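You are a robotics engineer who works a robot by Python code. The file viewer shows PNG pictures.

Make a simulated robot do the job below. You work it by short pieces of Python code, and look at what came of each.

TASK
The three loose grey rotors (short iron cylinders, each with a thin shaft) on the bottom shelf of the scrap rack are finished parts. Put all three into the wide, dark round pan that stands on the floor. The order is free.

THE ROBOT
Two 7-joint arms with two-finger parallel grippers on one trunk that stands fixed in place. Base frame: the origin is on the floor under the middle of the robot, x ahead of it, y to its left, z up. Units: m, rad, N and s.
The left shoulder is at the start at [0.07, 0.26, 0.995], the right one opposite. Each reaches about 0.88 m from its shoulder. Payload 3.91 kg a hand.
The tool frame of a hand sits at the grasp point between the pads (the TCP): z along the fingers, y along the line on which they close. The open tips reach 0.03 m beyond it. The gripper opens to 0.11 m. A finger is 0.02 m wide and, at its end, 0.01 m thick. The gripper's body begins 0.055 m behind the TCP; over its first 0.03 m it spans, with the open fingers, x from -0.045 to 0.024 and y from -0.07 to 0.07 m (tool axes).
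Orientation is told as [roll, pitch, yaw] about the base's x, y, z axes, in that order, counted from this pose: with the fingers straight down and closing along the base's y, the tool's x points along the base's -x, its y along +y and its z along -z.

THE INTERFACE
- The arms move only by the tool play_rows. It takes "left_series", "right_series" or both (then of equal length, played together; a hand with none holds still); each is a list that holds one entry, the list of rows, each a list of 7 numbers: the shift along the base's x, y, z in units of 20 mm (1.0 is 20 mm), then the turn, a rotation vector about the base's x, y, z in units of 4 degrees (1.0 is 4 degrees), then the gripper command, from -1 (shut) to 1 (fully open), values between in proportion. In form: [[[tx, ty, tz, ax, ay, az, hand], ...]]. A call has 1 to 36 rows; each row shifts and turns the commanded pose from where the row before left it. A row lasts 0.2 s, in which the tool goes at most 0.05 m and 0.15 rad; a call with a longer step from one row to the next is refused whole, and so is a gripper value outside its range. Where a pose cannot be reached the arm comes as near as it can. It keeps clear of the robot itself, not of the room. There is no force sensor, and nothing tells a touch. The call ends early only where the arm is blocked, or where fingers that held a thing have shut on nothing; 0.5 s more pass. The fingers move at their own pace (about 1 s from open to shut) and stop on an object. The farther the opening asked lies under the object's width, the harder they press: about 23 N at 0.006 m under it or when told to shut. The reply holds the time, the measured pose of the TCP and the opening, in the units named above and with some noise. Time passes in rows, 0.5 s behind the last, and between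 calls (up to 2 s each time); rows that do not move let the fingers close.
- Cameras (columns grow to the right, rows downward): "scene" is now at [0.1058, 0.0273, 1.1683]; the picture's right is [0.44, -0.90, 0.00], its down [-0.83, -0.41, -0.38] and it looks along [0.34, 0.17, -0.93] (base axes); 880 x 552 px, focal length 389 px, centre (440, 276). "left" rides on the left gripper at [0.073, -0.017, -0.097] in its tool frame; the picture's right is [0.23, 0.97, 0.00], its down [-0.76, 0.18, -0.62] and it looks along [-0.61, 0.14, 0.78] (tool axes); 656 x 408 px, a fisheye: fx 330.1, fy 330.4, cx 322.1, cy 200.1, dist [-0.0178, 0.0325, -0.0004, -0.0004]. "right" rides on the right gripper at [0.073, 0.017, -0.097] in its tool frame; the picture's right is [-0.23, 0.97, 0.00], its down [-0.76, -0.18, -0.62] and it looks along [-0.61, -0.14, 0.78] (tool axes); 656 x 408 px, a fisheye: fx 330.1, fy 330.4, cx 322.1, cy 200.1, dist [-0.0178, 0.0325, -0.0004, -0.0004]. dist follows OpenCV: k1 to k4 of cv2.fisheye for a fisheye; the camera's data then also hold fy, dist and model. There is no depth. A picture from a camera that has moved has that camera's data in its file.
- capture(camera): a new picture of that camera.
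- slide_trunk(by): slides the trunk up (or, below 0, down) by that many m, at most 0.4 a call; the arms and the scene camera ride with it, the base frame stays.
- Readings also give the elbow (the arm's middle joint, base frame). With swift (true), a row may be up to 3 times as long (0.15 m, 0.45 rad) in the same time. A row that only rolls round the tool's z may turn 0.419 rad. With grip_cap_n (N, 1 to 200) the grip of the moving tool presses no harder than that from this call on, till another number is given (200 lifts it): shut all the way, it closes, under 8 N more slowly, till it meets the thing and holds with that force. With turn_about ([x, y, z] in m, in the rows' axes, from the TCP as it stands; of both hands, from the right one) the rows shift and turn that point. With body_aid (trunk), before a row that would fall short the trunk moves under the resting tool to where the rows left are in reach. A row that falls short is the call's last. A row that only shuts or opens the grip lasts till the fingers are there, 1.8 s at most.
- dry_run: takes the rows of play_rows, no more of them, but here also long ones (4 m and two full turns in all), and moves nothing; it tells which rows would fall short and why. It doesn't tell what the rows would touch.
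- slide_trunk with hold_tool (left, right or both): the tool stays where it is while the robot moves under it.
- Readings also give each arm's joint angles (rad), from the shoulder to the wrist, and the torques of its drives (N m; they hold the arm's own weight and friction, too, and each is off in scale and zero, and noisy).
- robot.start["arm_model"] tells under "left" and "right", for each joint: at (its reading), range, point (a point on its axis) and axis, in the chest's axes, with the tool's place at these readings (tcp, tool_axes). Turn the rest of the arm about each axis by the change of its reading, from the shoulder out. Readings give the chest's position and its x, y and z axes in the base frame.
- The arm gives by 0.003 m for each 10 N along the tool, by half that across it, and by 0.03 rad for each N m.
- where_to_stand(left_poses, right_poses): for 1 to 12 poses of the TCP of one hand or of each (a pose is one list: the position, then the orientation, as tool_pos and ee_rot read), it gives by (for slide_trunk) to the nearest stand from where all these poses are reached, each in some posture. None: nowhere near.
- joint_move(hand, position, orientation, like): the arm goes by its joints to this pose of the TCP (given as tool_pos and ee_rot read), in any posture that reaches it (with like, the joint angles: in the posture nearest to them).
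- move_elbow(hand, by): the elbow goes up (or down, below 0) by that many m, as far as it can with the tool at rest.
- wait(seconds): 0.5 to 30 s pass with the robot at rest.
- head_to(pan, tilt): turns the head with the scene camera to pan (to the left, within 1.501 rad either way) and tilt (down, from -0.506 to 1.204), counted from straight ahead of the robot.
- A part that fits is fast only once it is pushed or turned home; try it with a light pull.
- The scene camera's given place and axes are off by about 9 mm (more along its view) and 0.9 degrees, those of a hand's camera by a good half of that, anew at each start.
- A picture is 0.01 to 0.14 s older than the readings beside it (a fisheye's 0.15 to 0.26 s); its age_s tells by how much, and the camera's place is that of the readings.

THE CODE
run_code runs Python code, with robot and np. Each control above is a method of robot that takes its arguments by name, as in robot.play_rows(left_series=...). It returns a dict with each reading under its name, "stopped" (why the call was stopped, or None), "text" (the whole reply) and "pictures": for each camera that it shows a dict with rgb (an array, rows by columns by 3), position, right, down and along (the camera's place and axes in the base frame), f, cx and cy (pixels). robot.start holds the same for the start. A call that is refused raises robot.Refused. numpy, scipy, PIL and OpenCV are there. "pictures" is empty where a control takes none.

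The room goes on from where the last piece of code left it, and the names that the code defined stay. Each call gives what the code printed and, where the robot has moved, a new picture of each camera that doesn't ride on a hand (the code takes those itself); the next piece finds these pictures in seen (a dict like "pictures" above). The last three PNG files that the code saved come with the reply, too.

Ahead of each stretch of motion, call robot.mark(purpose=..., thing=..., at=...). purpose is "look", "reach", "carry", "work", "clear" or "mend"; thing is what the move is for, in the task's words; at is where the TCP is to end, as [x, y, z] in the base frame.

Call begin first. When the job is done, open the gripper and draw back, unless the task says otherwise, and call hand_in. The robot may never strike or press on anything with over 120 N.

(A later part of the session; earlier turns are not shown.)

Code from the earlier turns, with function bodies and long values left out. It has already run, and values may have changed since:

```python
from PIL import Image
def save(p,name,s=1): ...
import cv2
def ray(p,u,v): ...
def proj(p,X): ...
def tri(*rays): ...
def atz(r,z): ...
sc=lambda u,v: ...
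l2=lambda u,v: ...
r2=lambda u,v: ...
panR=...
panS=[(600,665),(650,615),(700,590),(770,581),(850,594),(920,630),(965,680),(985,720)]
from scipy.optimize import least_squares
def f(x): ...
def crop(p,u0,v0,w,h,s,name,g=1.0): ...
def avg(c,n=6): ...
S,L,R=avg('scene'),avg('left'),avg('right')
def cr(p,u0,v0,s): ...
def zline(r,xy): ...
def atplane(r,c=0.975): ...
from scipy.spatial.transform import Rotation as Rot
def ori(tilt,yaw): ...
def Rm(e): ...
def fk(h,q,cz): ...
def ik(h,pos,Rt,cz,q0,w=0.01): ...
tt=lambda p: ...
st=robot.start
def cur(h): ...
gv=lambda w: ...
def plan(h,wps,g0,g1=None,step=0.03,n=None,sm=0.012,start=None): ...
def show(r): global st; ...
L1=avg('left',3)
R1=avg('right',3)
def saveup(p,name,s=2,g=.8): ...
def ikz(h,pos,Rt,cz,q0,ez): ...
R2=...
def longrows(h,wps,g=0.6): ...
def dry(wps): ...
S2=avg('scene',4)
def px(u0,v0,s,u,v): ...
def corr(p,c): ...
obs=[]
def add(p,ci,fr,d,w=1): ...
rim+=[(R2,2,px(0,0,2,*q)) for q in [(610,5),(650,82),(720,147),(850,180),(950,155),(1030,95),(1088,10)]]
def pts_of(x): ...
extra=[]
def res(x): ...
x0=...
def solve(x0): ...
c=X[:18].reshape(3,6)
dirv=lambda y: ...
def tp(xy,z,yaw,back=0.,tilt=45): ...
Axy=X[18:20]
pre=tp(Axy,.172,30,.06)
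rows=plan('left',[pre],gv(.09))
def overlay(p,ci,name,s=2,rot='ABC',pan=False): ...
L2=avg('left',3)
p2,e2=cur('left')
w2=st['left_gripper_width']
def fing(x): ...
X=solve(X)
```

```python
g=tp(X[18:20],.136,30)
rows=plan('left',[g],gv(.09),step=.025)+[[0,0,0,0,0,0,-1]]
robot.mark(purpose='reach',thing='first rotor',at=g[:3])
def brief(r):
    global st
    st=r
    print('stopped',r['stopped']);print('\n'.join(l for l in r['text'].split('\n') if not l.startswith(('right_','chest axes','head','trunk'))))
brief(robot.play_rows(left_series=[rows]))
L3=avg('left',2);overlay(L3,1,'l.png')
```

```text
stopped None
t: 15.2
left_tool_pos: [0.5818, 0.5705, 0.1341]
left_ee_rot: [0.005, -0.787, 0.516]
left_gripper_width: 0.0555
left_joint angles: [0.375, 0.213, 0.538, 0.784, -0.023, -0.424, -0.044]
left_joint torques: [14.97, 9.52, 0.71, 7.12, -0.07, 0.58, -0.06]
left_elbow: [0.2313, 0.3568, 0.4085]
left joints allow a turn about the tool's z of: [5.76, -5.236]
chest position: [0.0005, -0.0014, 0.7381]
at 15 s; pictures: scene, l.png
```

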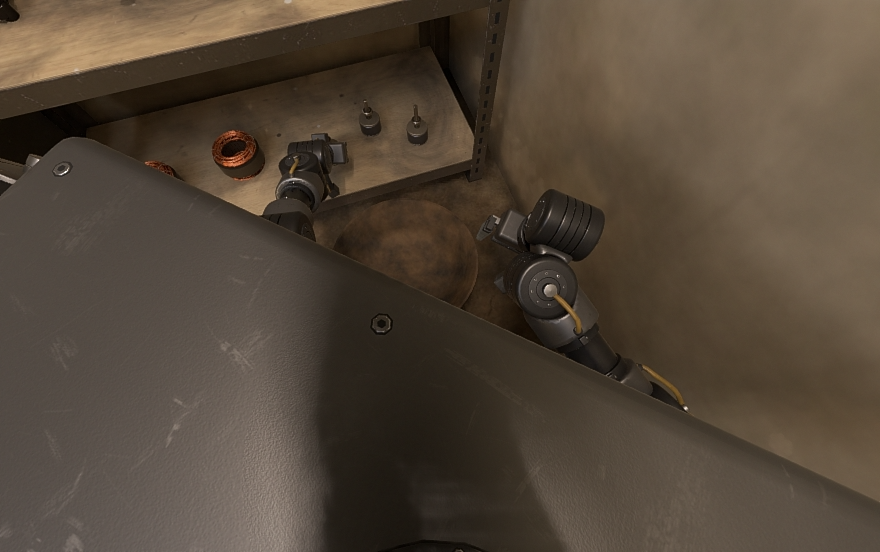

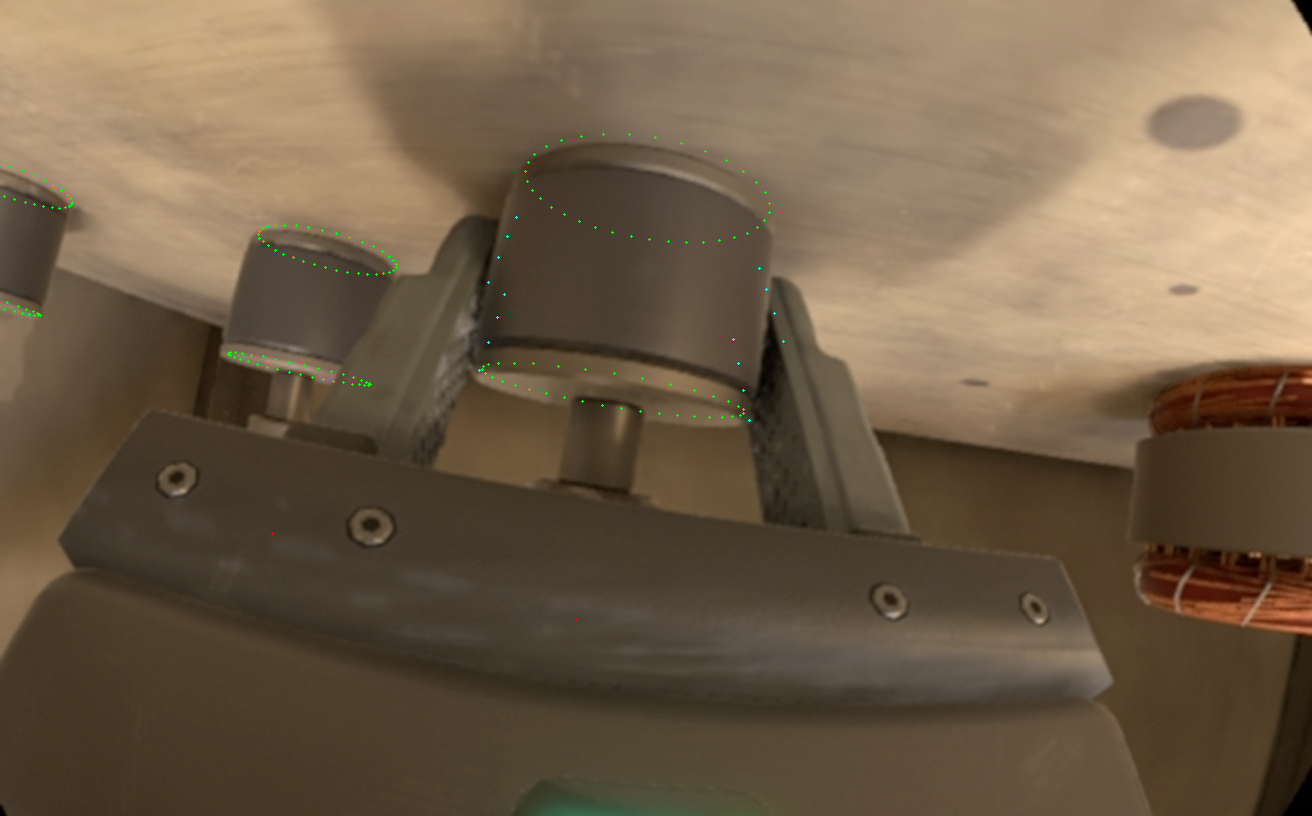

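```python
pc=X[41:43].copy();P1=pc+[.030,-.077];P2=pc+[.08,.003];P3=pc+[.024,.08]
p0,e0=cur('left')
end=tp(P1,.043,-28)
wps=[[p0[0]-.008,p0[1]-.006,.168]+ori(45,30),[.475,.36,.17]+ori(45,-3),tp(P1+[.002,.018],.155,-26),tp(P1,.10,-28),end]
rows=plan('left',wps,-1,step=.03)
t_=robot.dry_run(left_series=[rows])['text'];print(len(rows),t_)
if t_.startswith('every'):
    robot.mark(purpose='carry',thing='first rotor',at=end[:3])
    brief(robot.play_rows(left_series=[rows]))
    L4=avg('left',2);overlay(L4,1,'l.png',rot='',pan=True)
    R4=avg('right',2);overlay(R4,2,'r.png',rot='BC',pan=True)
```

```text
21 every row is in reach
stopped None
t: 20.3
left_tool_pos: [0.4317, 0.1943, 0.0472]
left_ee_rot: [-0.003, -0.783, -0.483]
left_gripper_width: 0.0555
left_joint angles: [-0.094, 0.094, -0.086, 1.159, -0.351, -0.278, -0.122]
left_joint torques: [5.93, 0.02, 0.79, 7.87, -0.69, 0.77, -0.14]
left_elbow: [0.0638, 0.2925, 0.3612]
left joints allow a turn about the tool's z of: [4.712, -0.349]
chest position: [0.0007, -0.0013, 0.7382]
at 20 s; pictures: scene, l.png, r.png
```

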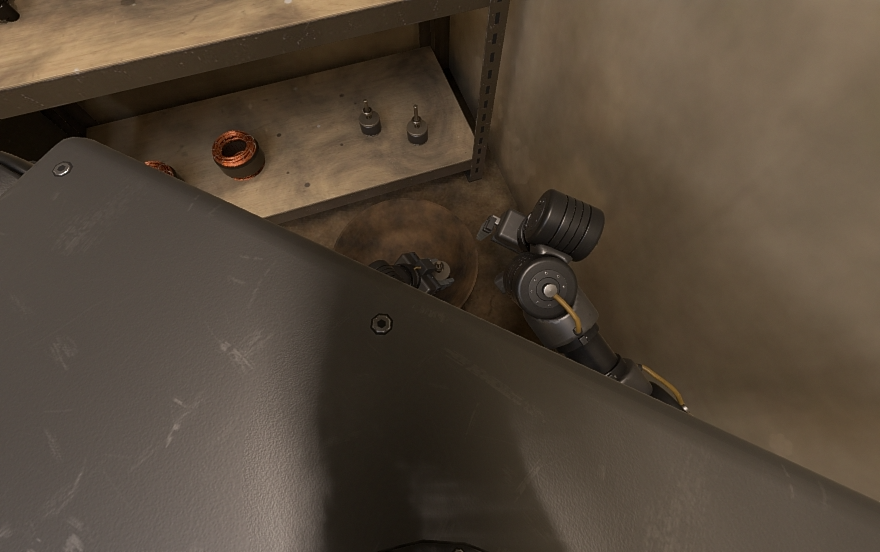

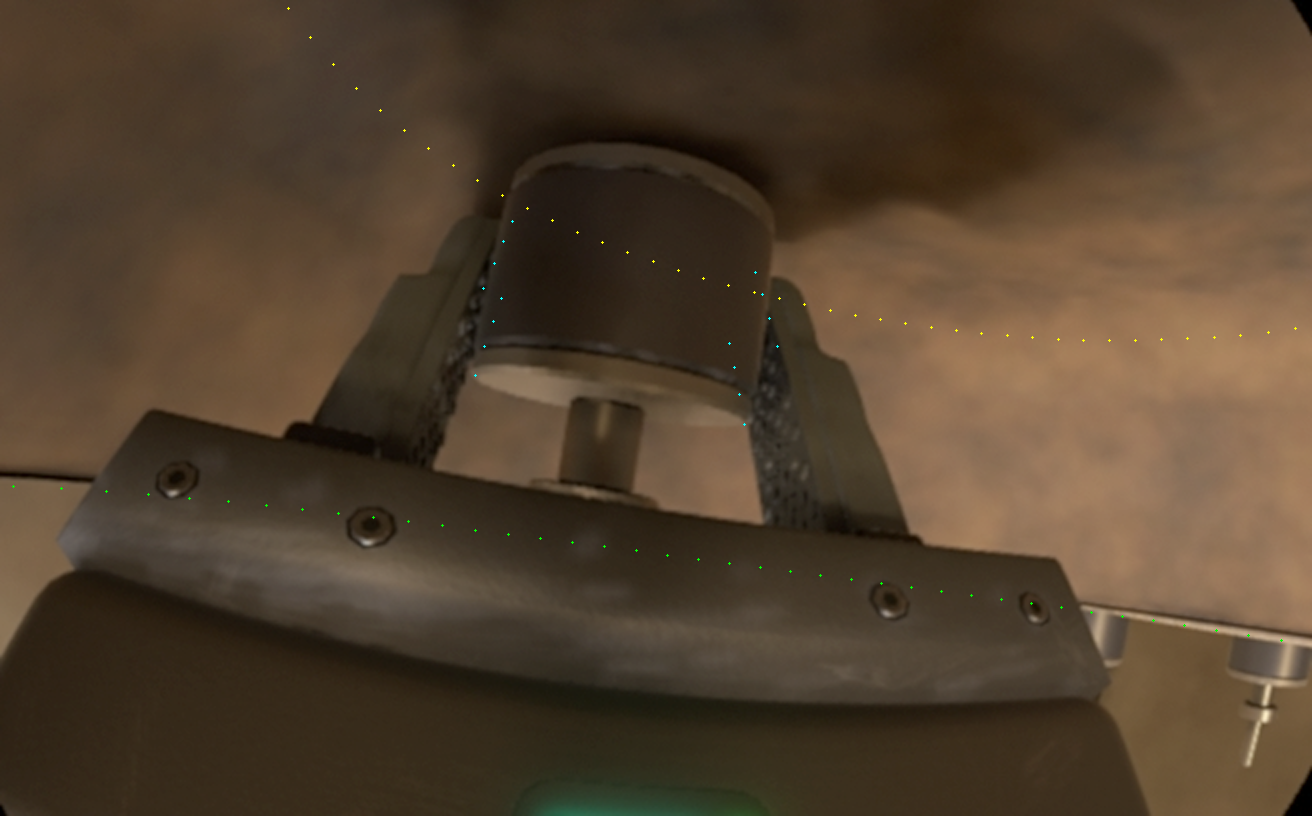

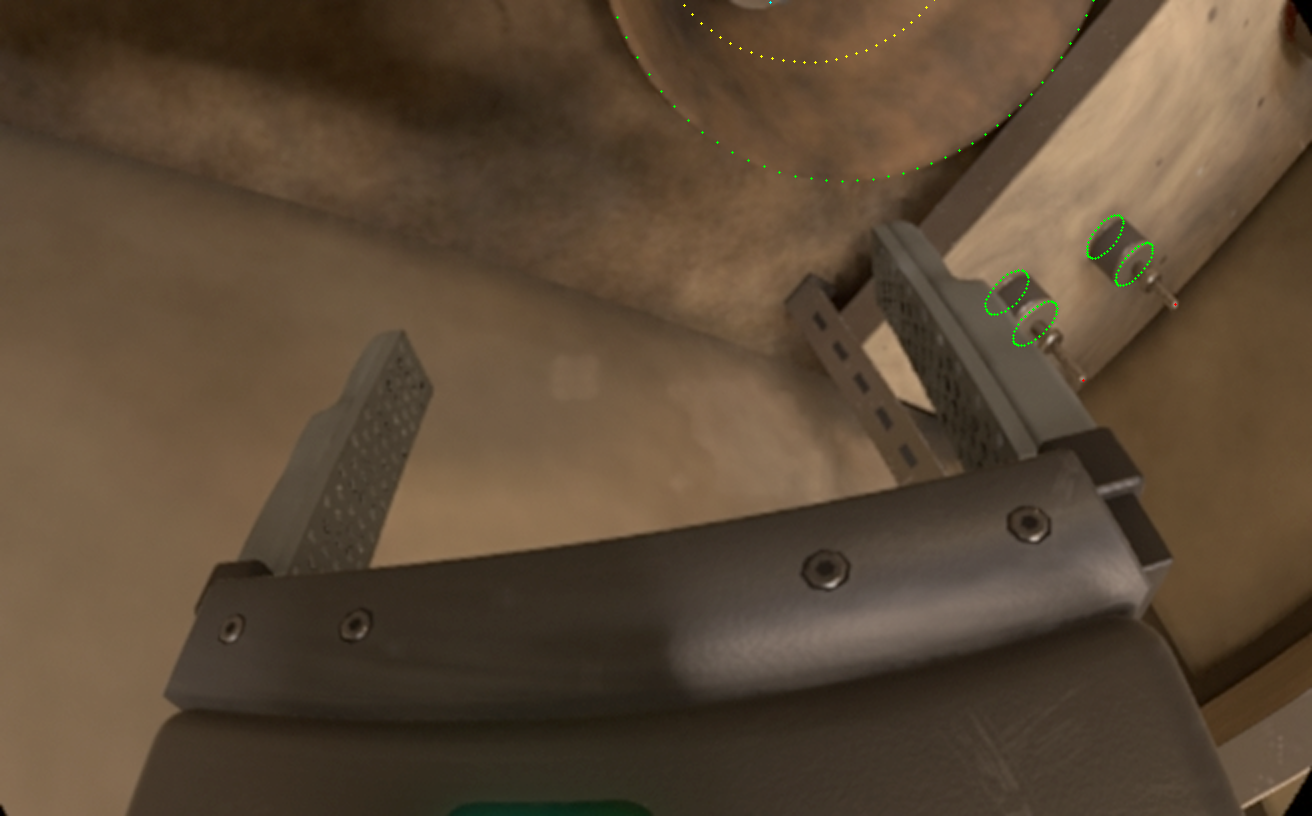

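```python
robot.mark(purpose='carry',thing='first rotor',at=[.432,.194,.042])
brief(robot.play_rows(left_series=[[[0,0,-.15,0,0,0,-1],[0,0,-.1,0,0,0,-1]]]))
L5=avg('left',2);overlay(L5,1,'l.png',rot='',pan=True)
```

```text
stopped None
t: 20.9
left_tool_pos: [0.43, 0.1972, 0.0437]
left_ee_rot: [-0.005, -0.785, -0.482]
left_gripper_width: 0.0547
left_joint angles: [-0.091, 0.096, -0.086, 1.143, -0.353, -0.262, -0.124]
left_joint torques: [6.15, -2.69, -0.9, 5.46, -1.12, 0.32, -0.18]
left_elbow: [0.0662, 0.2948, 0.3573]
left joints allow a turn about the tool's z of: [4.712, -0.349]
chest position: [0.0001, -0.0016, 0.7382]
at 21 s; pictures: scene, l.png
```

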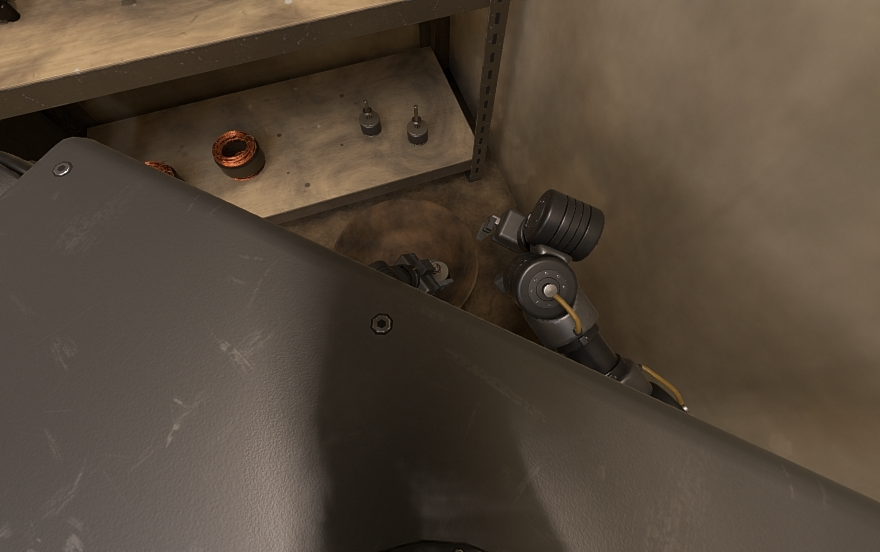

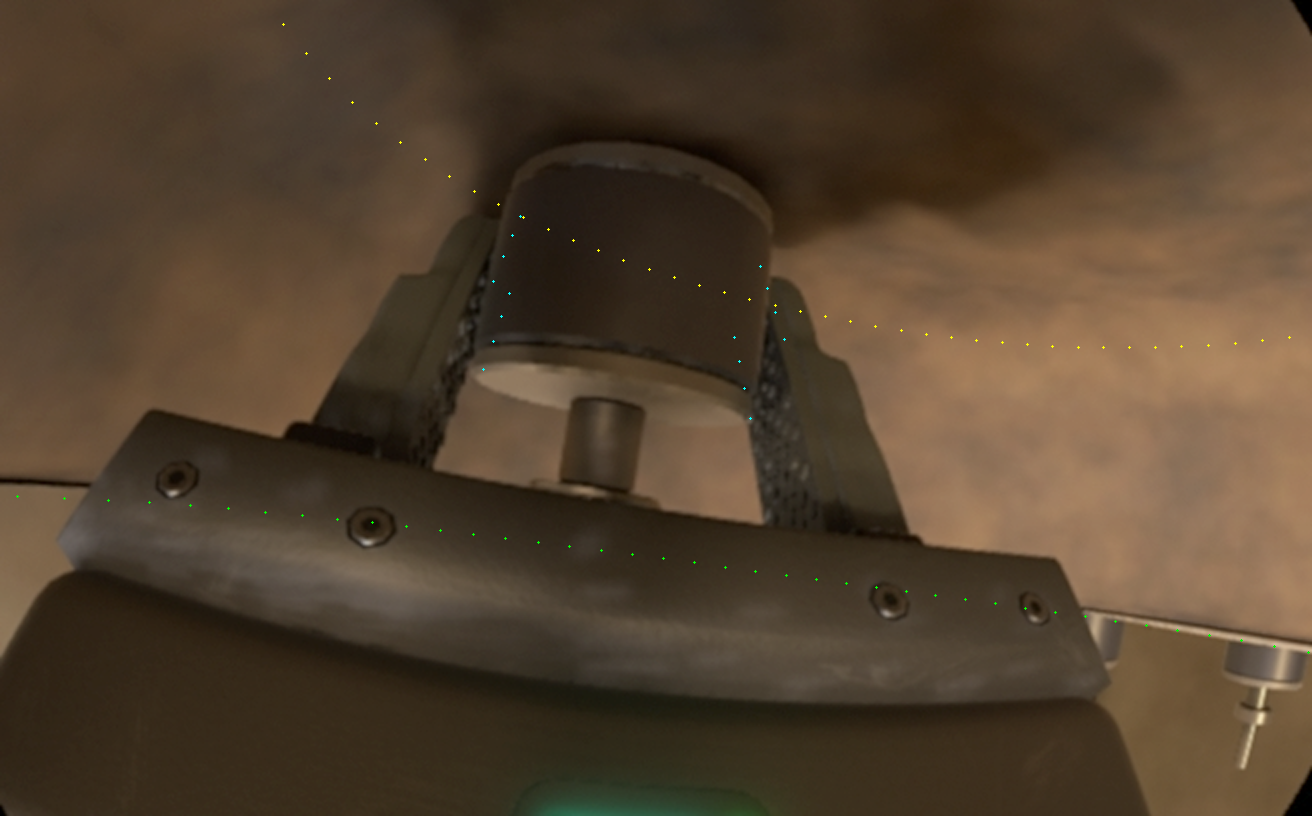

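```python
from scipy.ndimage import map_coordinates, gaussian_filter
def projv(p,Xs):
    d=Xs-p['position'];x,y,z=d@p['right'],d@p['down'],d@p['along']
    if p.get('model')=='fisheye':
        r=np.hypot(x,y);t=np.arctan2(r,z);k=p['dist'];td=t*(1+k[0]*t**2+k[1]*t**4+k[2]*t**6+k[3]*t**8)
        return p['cx']+p['f']*td*x/r,p['cy']+p['fy']*td*y/r
    return p['cx']+p['f']*x/z,p['cy']+p['f']*y/z
c=X[:18].reshape(3,6)
def feat(p,poly):
    a=p['rgb'].astype(float)+5;f=np.log(a[...,0])*2-np.log(a[...,2])
    m=np.ones(f.shape,np.uint8);cv2.fillPoly(m,[np.array(poly,np.int32)],0)
    return gaussian_filter(f,1)-gaussian_filter(f,6),m
V=[(corr(L,c[1]),*feat(L,[(60,190),(120,115),(180,85),(205,95),(205,145),(160,225),(60,300)])),
   (corr(R,c[2]),*feat(R,[(425,105),(465,100),(510,135),(570,220),(470,250),(425,150)])),
   (corr(S2,c[0]),*feat(S2,[(0,90),(880,495),(880,552),(0,552)]))]
zs=np.arange(-.02,.11,.002)
for r0 in np.arange(.02,.165,.01):
    th=np.linspace(0,2*np.pi,360,endpoint=False);rr_,th=np.meshgrid(r0+np.array([-.004,0,.004]),th);rr_=rr_.ravel();th=th.ravel()
    sc_=[]
    for z in zs:
        Xs=np.c_[pc[0]+rr_*np.cos(th),pc[1]+rr_*np.sin(th),np.full(len(th),z)];vs=[]
        for p,f,m in V:
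            u,v=projv(p,Xs);vs.append((map_coordinates(f,[v,u],order=1),map_coordinates(m,[v,u],order=0)>0))
        sc_.append([np.corrcoef(vs[i][0][vs[i][1]&vs[j][1]],vs[j][0][vs[i][1]&vs[j][1]])[0,1] for i,j in((0,1),(0,2))])
    sc_=np.array(sc_);print(round(r0,3),zs[sc_.argmax(0)],sc_.max(0))
```

```text
0.02 [ 0.002 -0.004] [0.9538 0.9213]
0.03 [ 0.004 -0.016] [0.957  0.8889]
0.04 [0.004 0.004] [0.9524 0.8617]
0.05 [0.004 0.004] [0.95   0.7921]
0.06 [0.004 0.008] [0.9554 0.7331]
0.07 [0.004 0.008] [0.9467 0.873 ]
0.08 [0.004 0.006] [0.9558 0.8655]
0.09 [0.004 0.006] [0.9431 0.865 ]
0.1 [0.004 0.004] [0.9518 0.8294]
0.11 [0.012 0.018] [0.8977 0.8179]
0.12 [0.02  0.026] [0.8888 0.8189]
0.13 [0.028 0.034] [0.8971 0.7734]
0.14 [0.046 0.048] [0.7067 0.8301]
0.15 [0.058 0.052] [0.8365 0.8453]
0.16 [0.08  0.076] [0.8327 0.8688]
at 21 s; pictures: none, as the robot has not moved
```

```python
P1=pc+[.008,-.064]
end=tp(P1,.039,-45)
rows=plan('left',[tp(P1+[.005,0],.045,-41),end],-1,n=5,sm=.005)
t_=robot.dry_run(left_series=[rows])['text'];print(len(rows),t_,end)
if t_.startswith('every'):
    robot.mark(purpose='carry',thing='first rotor',at=end[:3])
    brief(robot.play_rows(left_series=[rows]))
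    L5=avg('left',2);overlay(L5,1,'l.png',rot='',pan=True)
```

```text
5 every row is in reach [0.41102050325710304, 0.20943562897225934, 0.039, 0, np.float64(-0.7853981633974483), np.float64(-0.7853981633974483)]
stopped None
t: 22.3
left_tool_pos: [0.415, 0.2057, 0.0399]
left_ee_rot: [0.011, -0.781, -0.793]
left_gripper_width: 0.0547
left_joint angles: [-0.023, 0.227, -0.168, 1.052, -0.586, -0.192, -0.173]
left_joint torques: [1.56, 6.53, 1.94, 1.98, -0.13, -0.72, -0.12]
left_elbow: [0.0933, 0.3387, 0.3686]
left joints allow a turn about the tool's z of: [4.538, -2.618]
chest position: [0.0002, -0.0015, 0.7381]
at 22 s; pictures: scene, l.png
```

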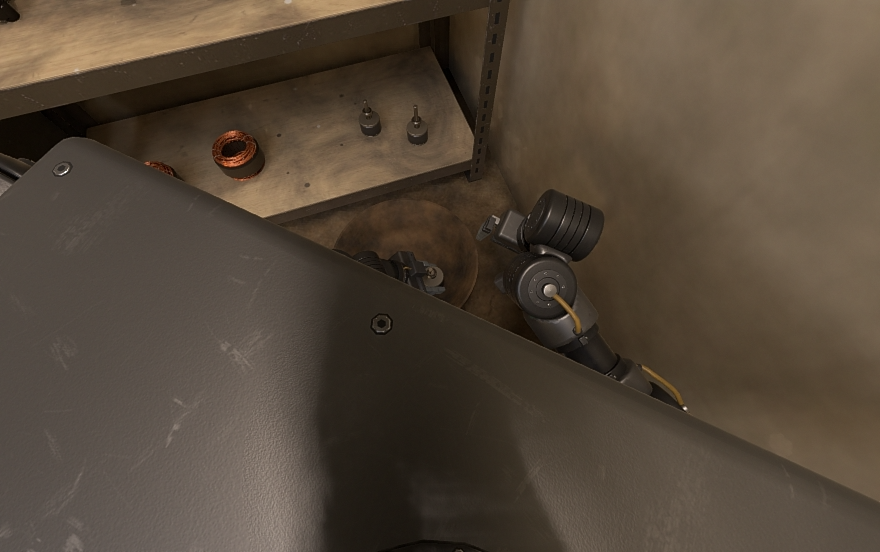

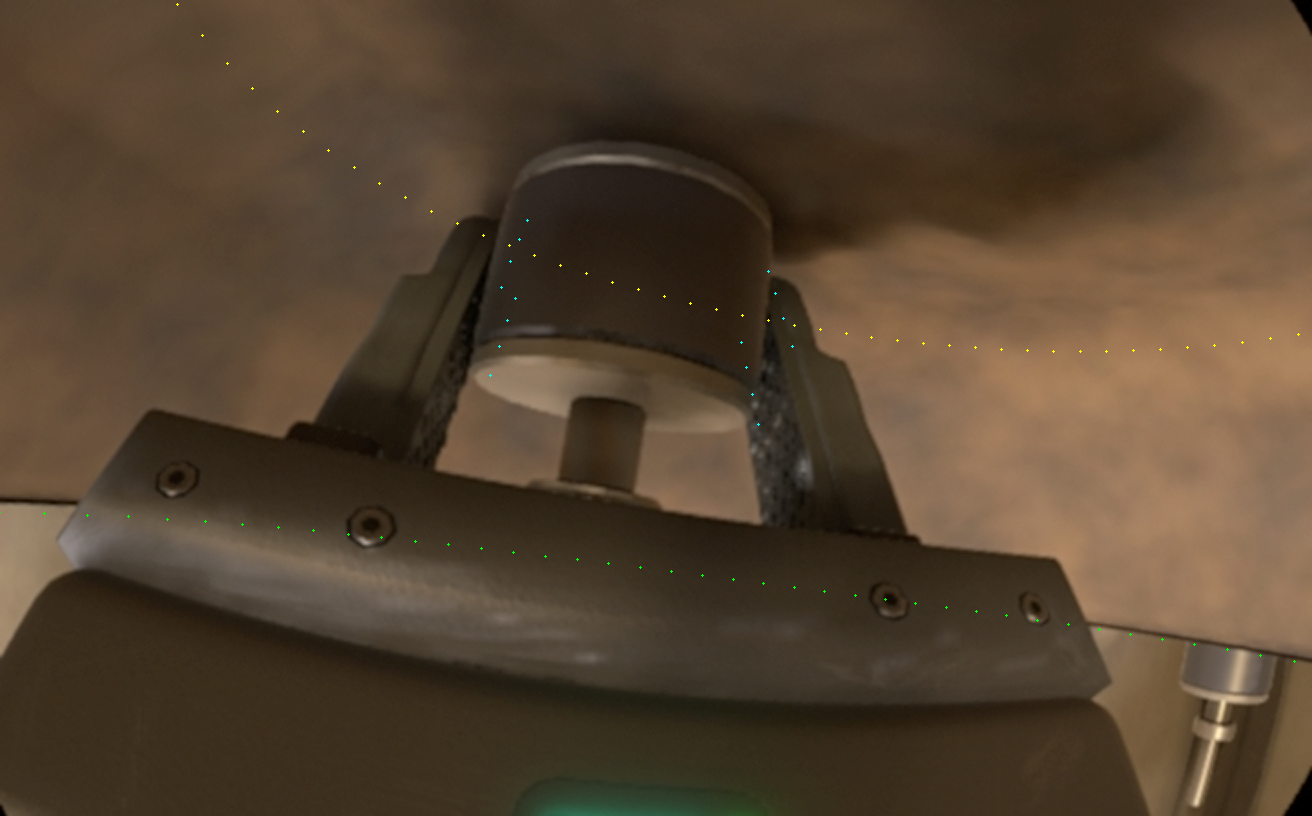

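```python
Bxy=X[21:23].copy();Cxy=X[24:26].copy()
for dz in (.06,.07,.08,.09):
    for xy,yaw in ((Bxy,24),(Cxy,13)):
        print(dz,end=' ');dry([tp(P1,.15,-40),tp(xy,.172+dz,yaw,.06),tp(xy,.136+dz,yaw)])
robot.mark(purpose='clear',thing='first rotor',at=tp(P1,.15,-42,.008)[:3])
brief(robot.play_rows(left_series=[[[0,0,0,0,0,0,gv(.072)]]]))
L6=avg('left',2);overlay(L6,1,'l.png',rot='',pan=True)
```

```text
0.06 every row is in reach
0.06 every row is in reach
0.07 every row is in reach
0.07 every row is in reach
0.08 every row is in reach
0.08 every row is in reach
0.09 every row is in reach
0.09 every row is in reach
stopped None
t: 23.0
left_tool_pos: [0.4134, 0.2082, 0.0363]
left_ee_rot: [0.01, -0.788, -0.788]
left_gripper_width: 0.0719
left_joint angles: [-0.017, 0.229, -0.168, 1.026, -0.585, -0.164, -0.183]
left_joint torques: [4.71, 1.03, 0.6, 4.88, -1.34, 0.37, -0.11]
left_elbow: [0.0931, 0.3408, 0.3678]
left joints allow a turn about the tool's z of: [4.538, -2.618]
chest position: [0.0005, -0.0014, 0.738]
at 23 s; pictures: scene, l.png
```

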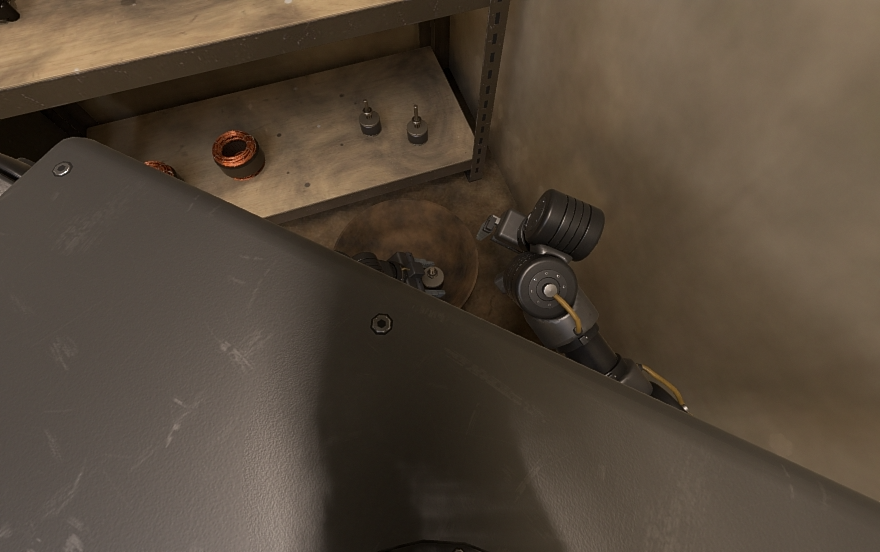

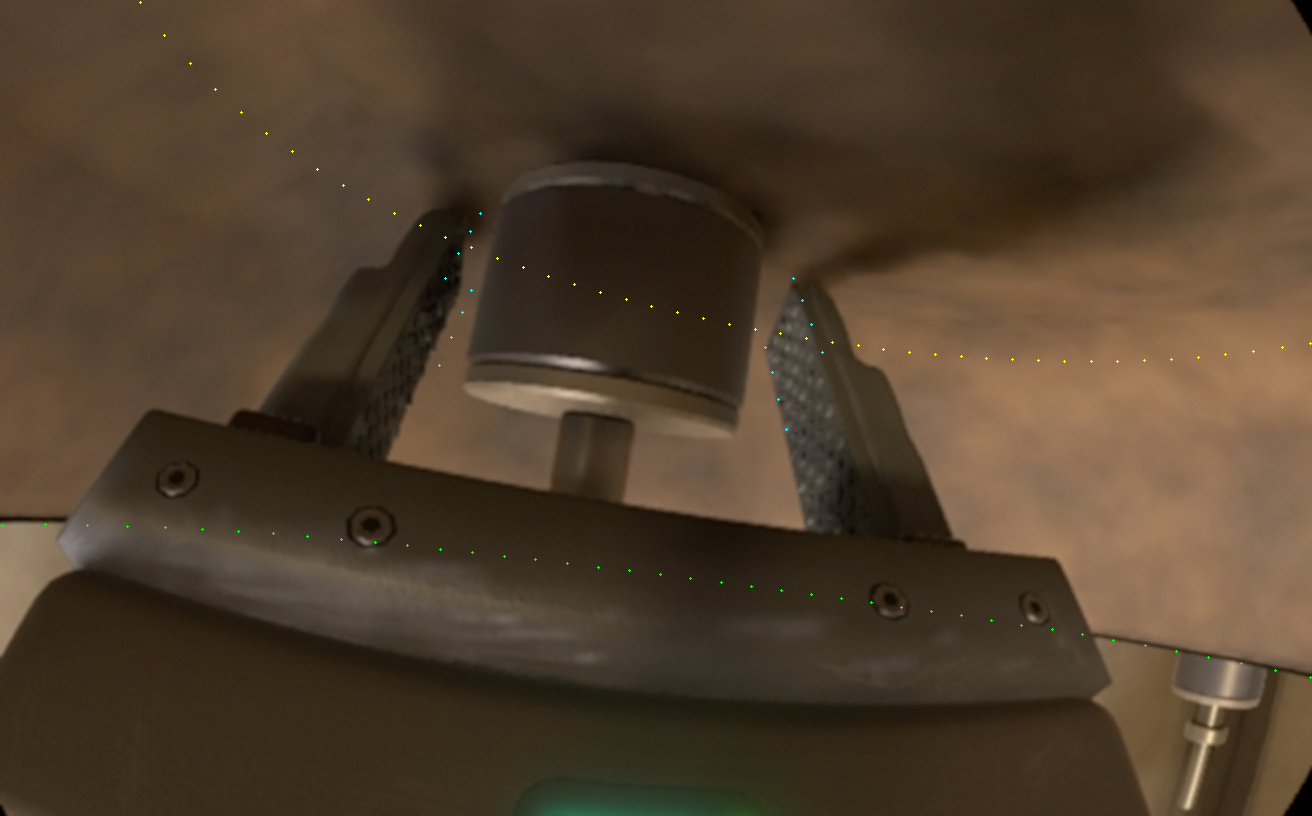

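```python
CMD=(np.array([.4135,.2068,.036]),np.array([0.005,-.786,-.788]))
def go(wps,g0,g1=None,tail=[],**k):
    global CMD
    rows=plan('left',wps,g0,g1,start=CMD,**k)+tail
    t_=robot.dry_run(left_series=[rows])['text']
    if not t_.startswith('every'): raise RuntimeError(t_)
    r=robot.play_rows(left_series=[rows]);brief(r)
    w=np.array(wps[-1],float);CMD=(w[:3],w[3:]);print('aim',w,len(rows))
    if r['stopped'] or 'out of reach' in r['text']: raise RuntimeError('stopped')
up=[.413,.211,.135]+ori(45,-40)
robot.mark(purpose='clear',thing='first rotor',at=up[:3])
go([[.412,.209,.08]+ori(45,-45),up],gv(.072),gv(.075),n=6)
pre=tp(Cxy,.172+.06,13,.065)
robot.mark(purpose='reach',thing='second rotor',at=tp(Cxy,.136,13)[:3])
go([[.46,.26,.175]+ori(45,-25),pre],gv(.075),gv(.09),step=.035)
print(st['right_elbow'],st['right_joint angles'])
S3=avg('scene',3)
q=np.array(st['right_joint angles']);_,_,pts=fk('right',q,.738)
ax=np.cross(pts[3]-pts[1],pts[4]-pts[3]);ax/=np.linalg.norm(ax);print(ax)
for s_k in (-.07,-.05,0,.05,.07): print(s_k,proj(corr(S3,c[0]),pts[3]+ax*s_k))
crop(S3,470,170,260,260,4,'s.png',.7)
```

```text
stopped None
t: 24.8
left_tool_pos: [0.4124, 0.2101, 0.1353]
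left_ee_rot: [0.002, -0.778, -0.698]
left_gripper_width: 0.0755
left_joint angles: [-0.182, 0.244, -0.056, 1.557, -0.665, -0.487, 0.073]
left_joint torques: [4.5, 3.48, 2.5, 7.68, 0.15, 0.74, -0.13]
left_elbow: [0.0342, 0.3482, 0.3684]
left joints allow a turn about the tool's z of: [3.84, -2.618]
chest position: [0.0006, -0.0013, 0.7374]
aim [ 0.413   0.211   0.135   0.     -0.7854 -0.6981] 6
stopped None
t: 28.0
left_tool_pos: [0.6702, 0.3877, 0.2305]
left_ee_rot: [0.001, -0.779, 0.233]
left_gripper_width: 0.0906
left_joint angles: [0.368, 0.176, 0.019, 1.182, -0.012, -0.791, 0.225]
left_joint torques: [17.0, 5.26, 1.87, 8.88, 0.3, 0.68, -0.09]
left_elbow: [0.2351, 0.3275, 0.4006]
left joints allow a turn about the tool's z of: [5.585, -2.793]
chest position: [0.0006, -0.0013, 0.7374]
aim [ 0.6727  0.3874  0.232   0.     -0.7854  0.2269] 13
[0.2205, -0.2106, 0.392] [0.37, -0.066, -1.051, 1.794, 1.019, -1.801, 0.07]
[ 0.821  -0.4956  0.2833]
-0.07 [601.0876 464.8969]
-0.05 [614.2167 456.0384]
0 [647.3271 433.698 ]
0.05 [680.8551 411.0759]
0.07 [694.3849 401.947 ]
at 28 s; pictures: scene, s.png
```

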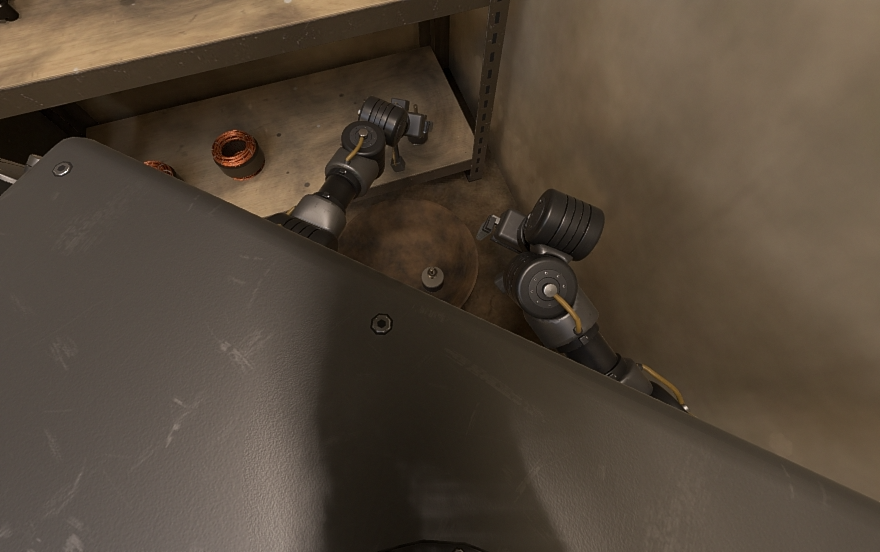

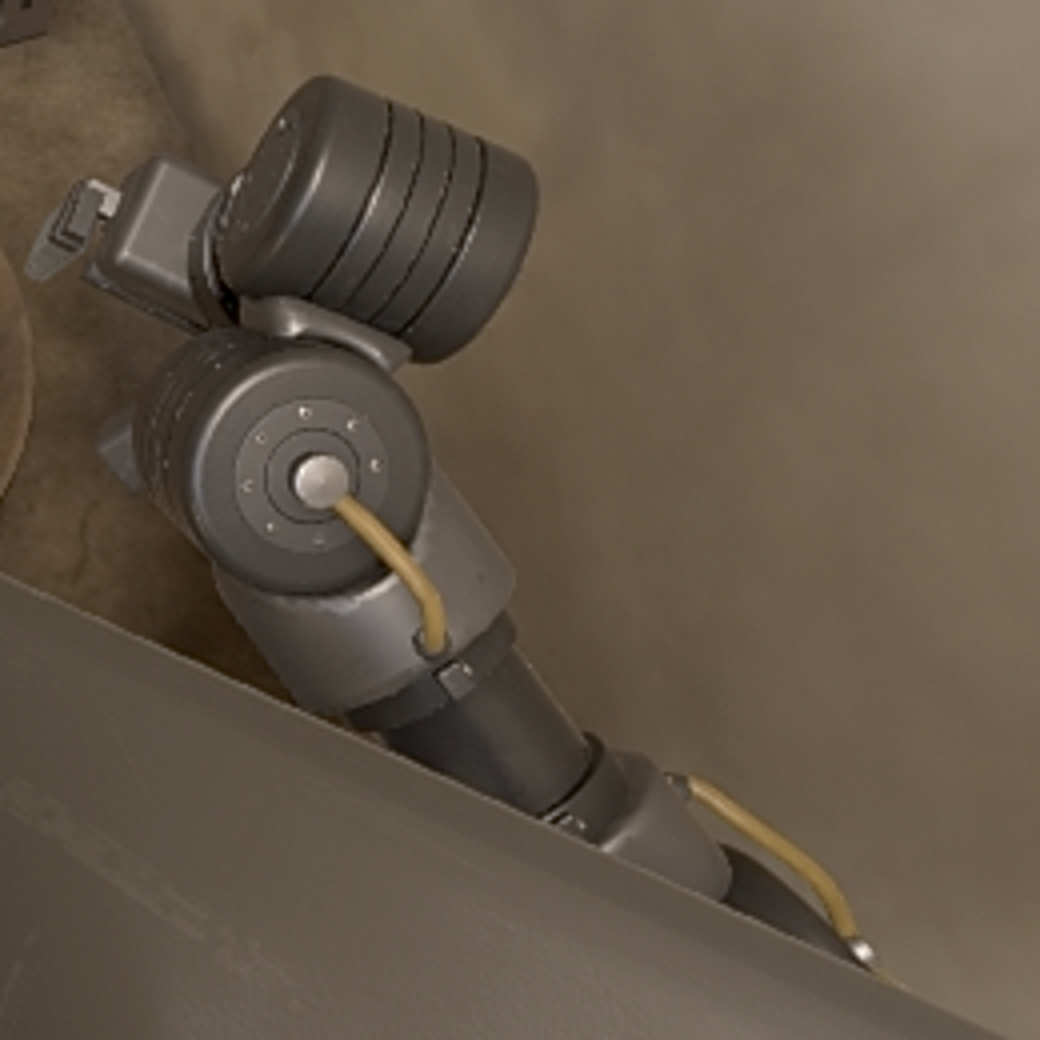

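```python
z0=st['chest position'][2]
brief(robot.slide_trunk(by=-0.06));print(st['right_elbow'],st['right_tool_pos'],st['right_joint torques'])
L7=avg('left',3);overlay(L7,1,'l.png',rot='BC')
```

```text
stopped None
t: 29.4
left_tool_pos: [0.6707, 0.3882, 0.1702]
left_ee_rot: [0.001, -0.779, 0.233]
left_gripper_width: 0.0906
left_joint angles: [0.368, 0.169, 0.03, 1.183, -0.009, -0.792, 0.209]
left_joint torques: [17.63, 3.9, 1.88, 7.95, 0.31, 0.75, -0.06]
left_elbow: [0.2364, 0.3258, 0.3414]
chest position: [0.002, 0.0004, 0.6771]
[0.2181, -0.2102, 0.3322] [0.4301, 0.0384, 0.2643] [11.43, -7.7, 2.66, 5.64, -0.18, 0.3, -0.14]
at 29 s; pictures: scene, l.png
```

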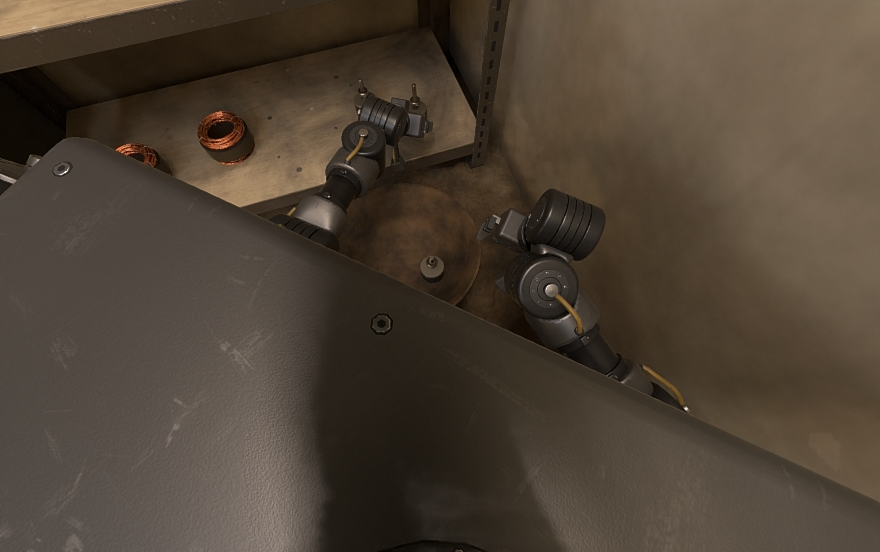

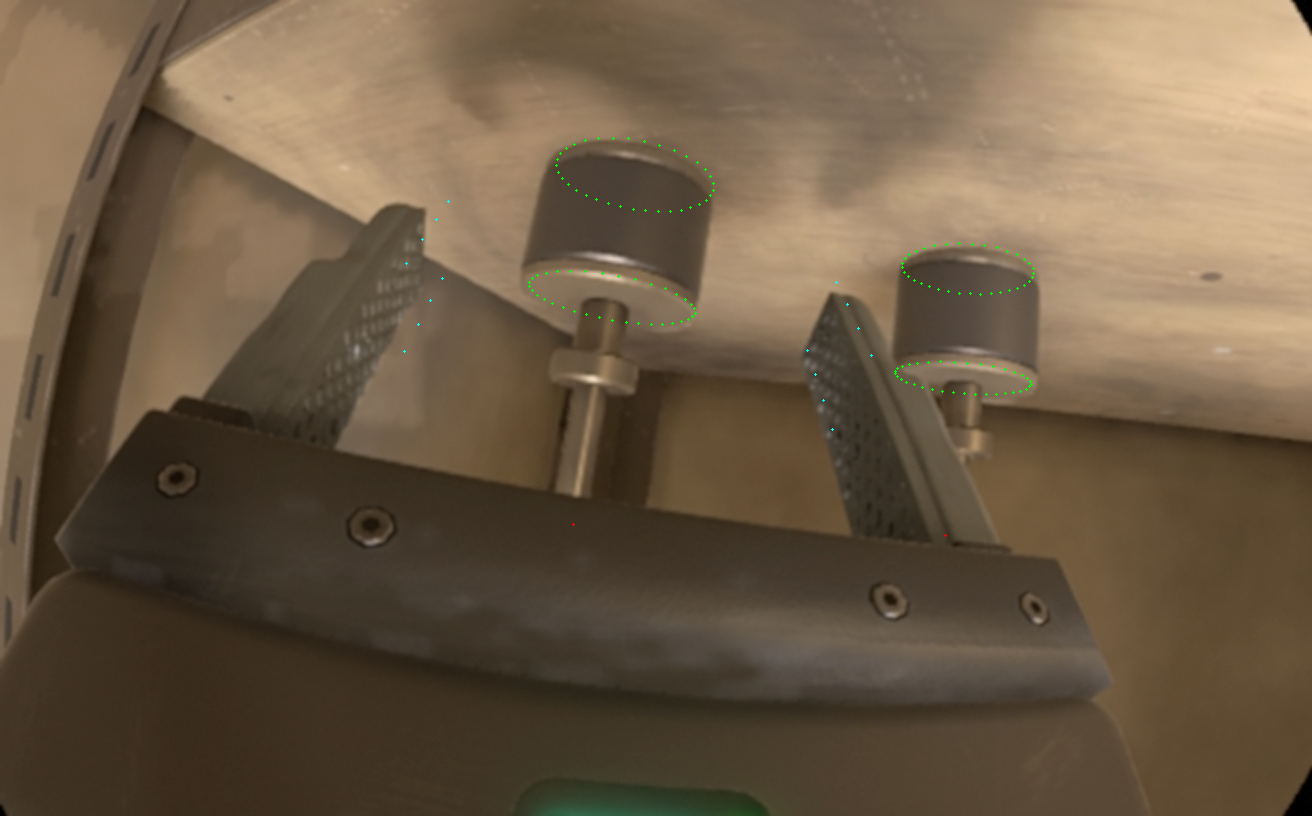

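```python
CMD=(np.array([.672,.3877,.1712]),CMD[1])
S4=avg('scene',3)
Apos=atz(ray(corr(S4,c[0]),431.7,266.5),.046);print('A in pan',Apos,Apos[:2]-pc)
P2=pc+[.066,-.002];P3=pc+[.012,.066]
g=tp(Cxy,.136,13)
dry([g,tp(Cxy,.168,13,.015),tp(P2,.165,-30),tp(P2,.04,-32)])
dry([tp(Bxy,.172,24,.06),tp(Bxy,.136,24),tp(Bxy,.168,24,.015),tp(P3+[.02,.01],.165,24),tp(P3,.1,26),tp(P3,.04,26)])
robot.mark(purpose='reach',thing='second rotor',at=g[:3])
go([g],gv(.09),step=.025,tail=[[0,0,0,0,0,0,-1]])
L8=avg('left',2);overlay(L8,1,'l.png',rot='BC')
```

```text
A in pan [0.4193 0.1997 0.046 ] [ 0.0106 -0.0681]
every row is in reach
every row is in reach
stopped None
t: 32.5
left_tool_pos: [0.7342, 0.4019, 0.1368]
left_ee_rot: [0.001, -0.779, 0.233]
left_gripper_width: 0.055
left_joint angles: [0.681, 0.169, 0.002, 0.527, -0.009, -0.443, 0.182]
left_joint torques: [22.35, 3.76, 1.3, 7.33, 0.14, 0.56, -0.07]
left_elbow: [0.3301, 0.3241, 0.408]
left joints allow a turn about the tool's z of: [5.585, -5.411]
chest position: [0.0019, 0.0003, 0.6771]
aim [ 0.736   0.4021  0.136   0.     -0.7854  0.2269] 7
at 33 s; pictures: scene, l.png
```

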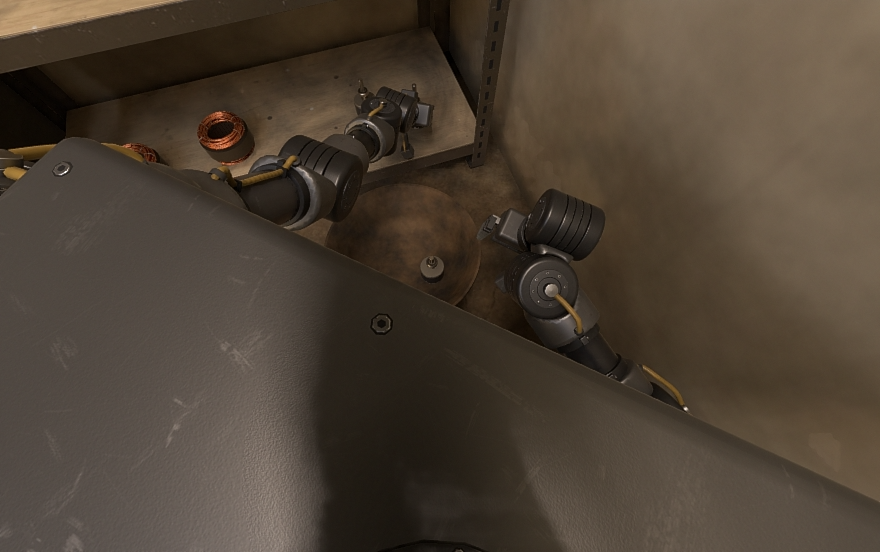

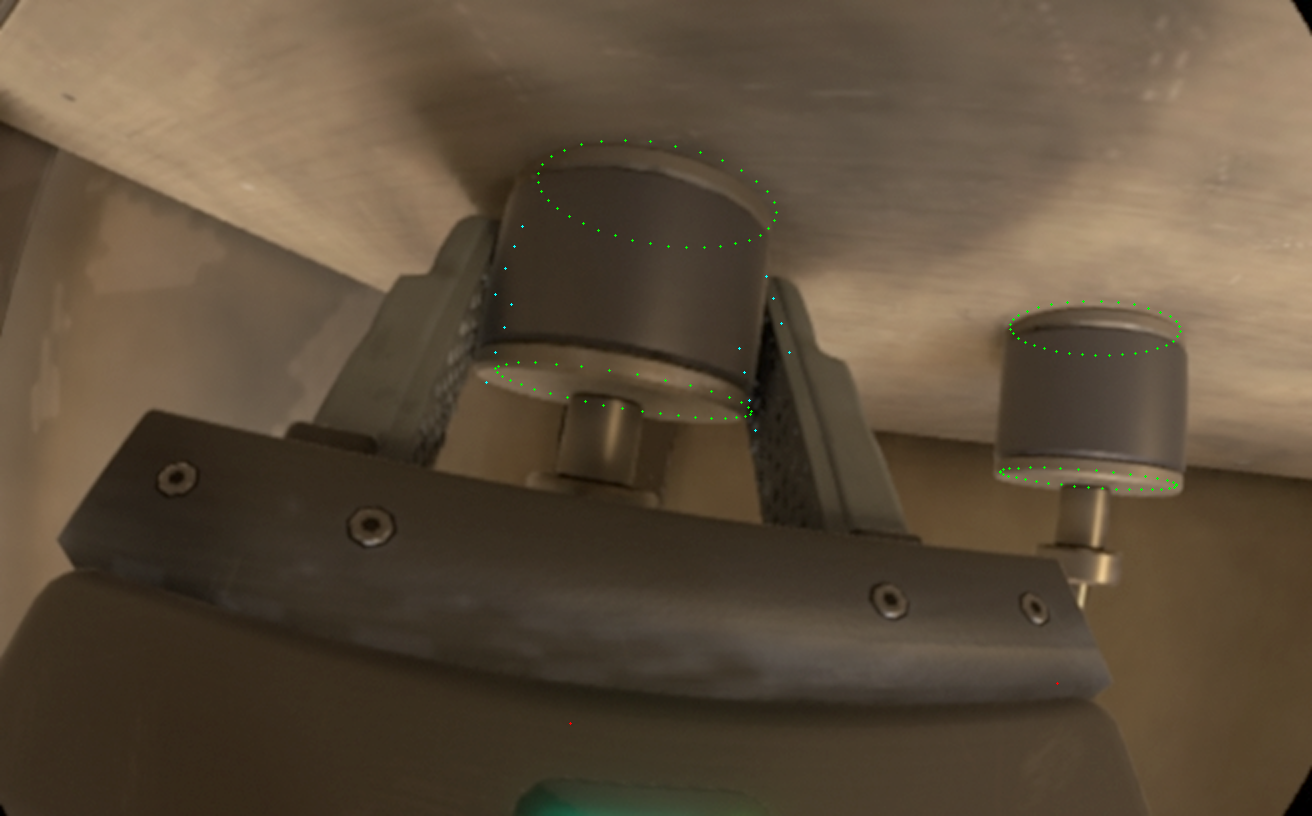

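```python
end=tp(P2,.041,-30)
robot.mark(purpose='carry',thing='second rotor',at=end[:3])
go([tp(Cxy,.168,13,.015),tp(P2+[.018,.009],.162,-28),tp(P2,.105,-30),end],-1,step=.03)
L9=avg('left',2);overlay(L9,1,'l.png',rot='',pan=True)
```

```text
stopped stopped in row 8 (left hand): the held thing left the tool; the commanded pose is now the measured one
t: 34.4
left_tool_pos: [0.5913, 0.3322, 0.1655]
left_ee_rot: [0.005, -0.783, -0.157]
left_gripper_width: 0.0
left_joint angles: [0.148, 0.19, 0.141, 1.466, -0.496, -0.785, 0.25]
left_joint torques: [12.96, 4.72, 2.58, 7.92, 0.17, 0.71, -0.01]
left_elbow: [0.1528, 0.3352, 0.3174]
left joints allow a turn about the tool's z of: [5.061, -1.396]
chest position: [0.002, 0.0004, 0.6771]
stopped in row 8 (left hand): the held thing left the tool; the commanded pose is now the measured one
aim [ 0.4677  0.2698  0.041   0.     -0.7854 -0.5236] 18
Traceback (most recent call last):
  File "code28", line 4, in <module>
    go([tp(Cxy,.168,13,.015),tp(P2+[.018,.009],.162,-28),tp(P2,.105,-30),end],-1,step=.03)
    ~~^^^^^^^^^^^^^^^^^^^^^^^^^^^^^^^^^^^^^^^^^^^^^^^^^^^^^^^^^^^^^^^^^^^^^^^^^^^^^^^^^^^^
  File "code25", line 10, in go
    if r['stopped'] or 'out of reach' in r['text']: raise RuntimeError('stopped')
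                                                    ^^^^^^^^^^^^^^^^^^^^^^^^^^^^^
RuntimeError: stopped
at 34 s; pictures: scene
```

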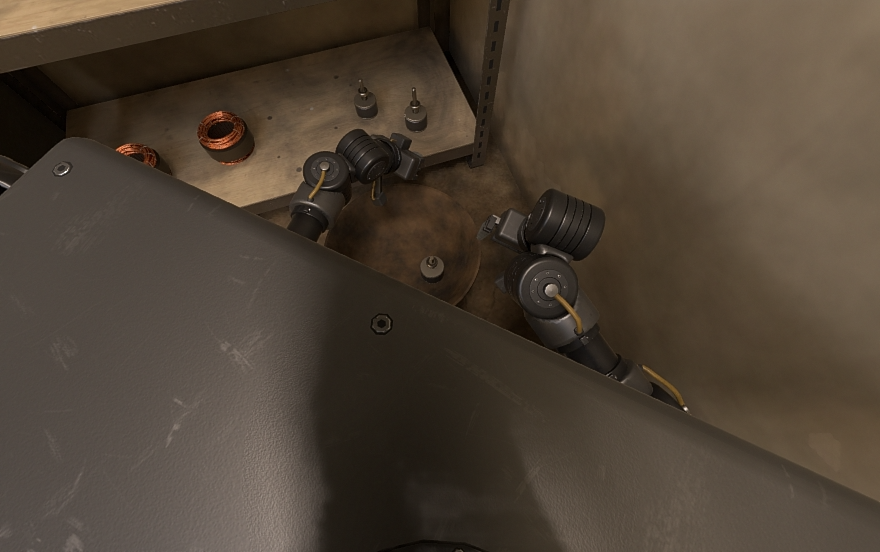

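```python
L9=avg('left',3);overlay(L9,1,'l.png',rot='BC')
R9=avg('right',3);overlay(R9,2,'r.png',rot='BC')
S9=avg('scene',4);overlay(S9,0,'s0.png',s=8,rot='BC')
Image.open('s0.png').crop((330*8,65*8,460*8,150*8)).save('s.png')
import os;os.remove('s0.png')
```

```text
at 34 s; pictures: l.png, r.png, s.png
```

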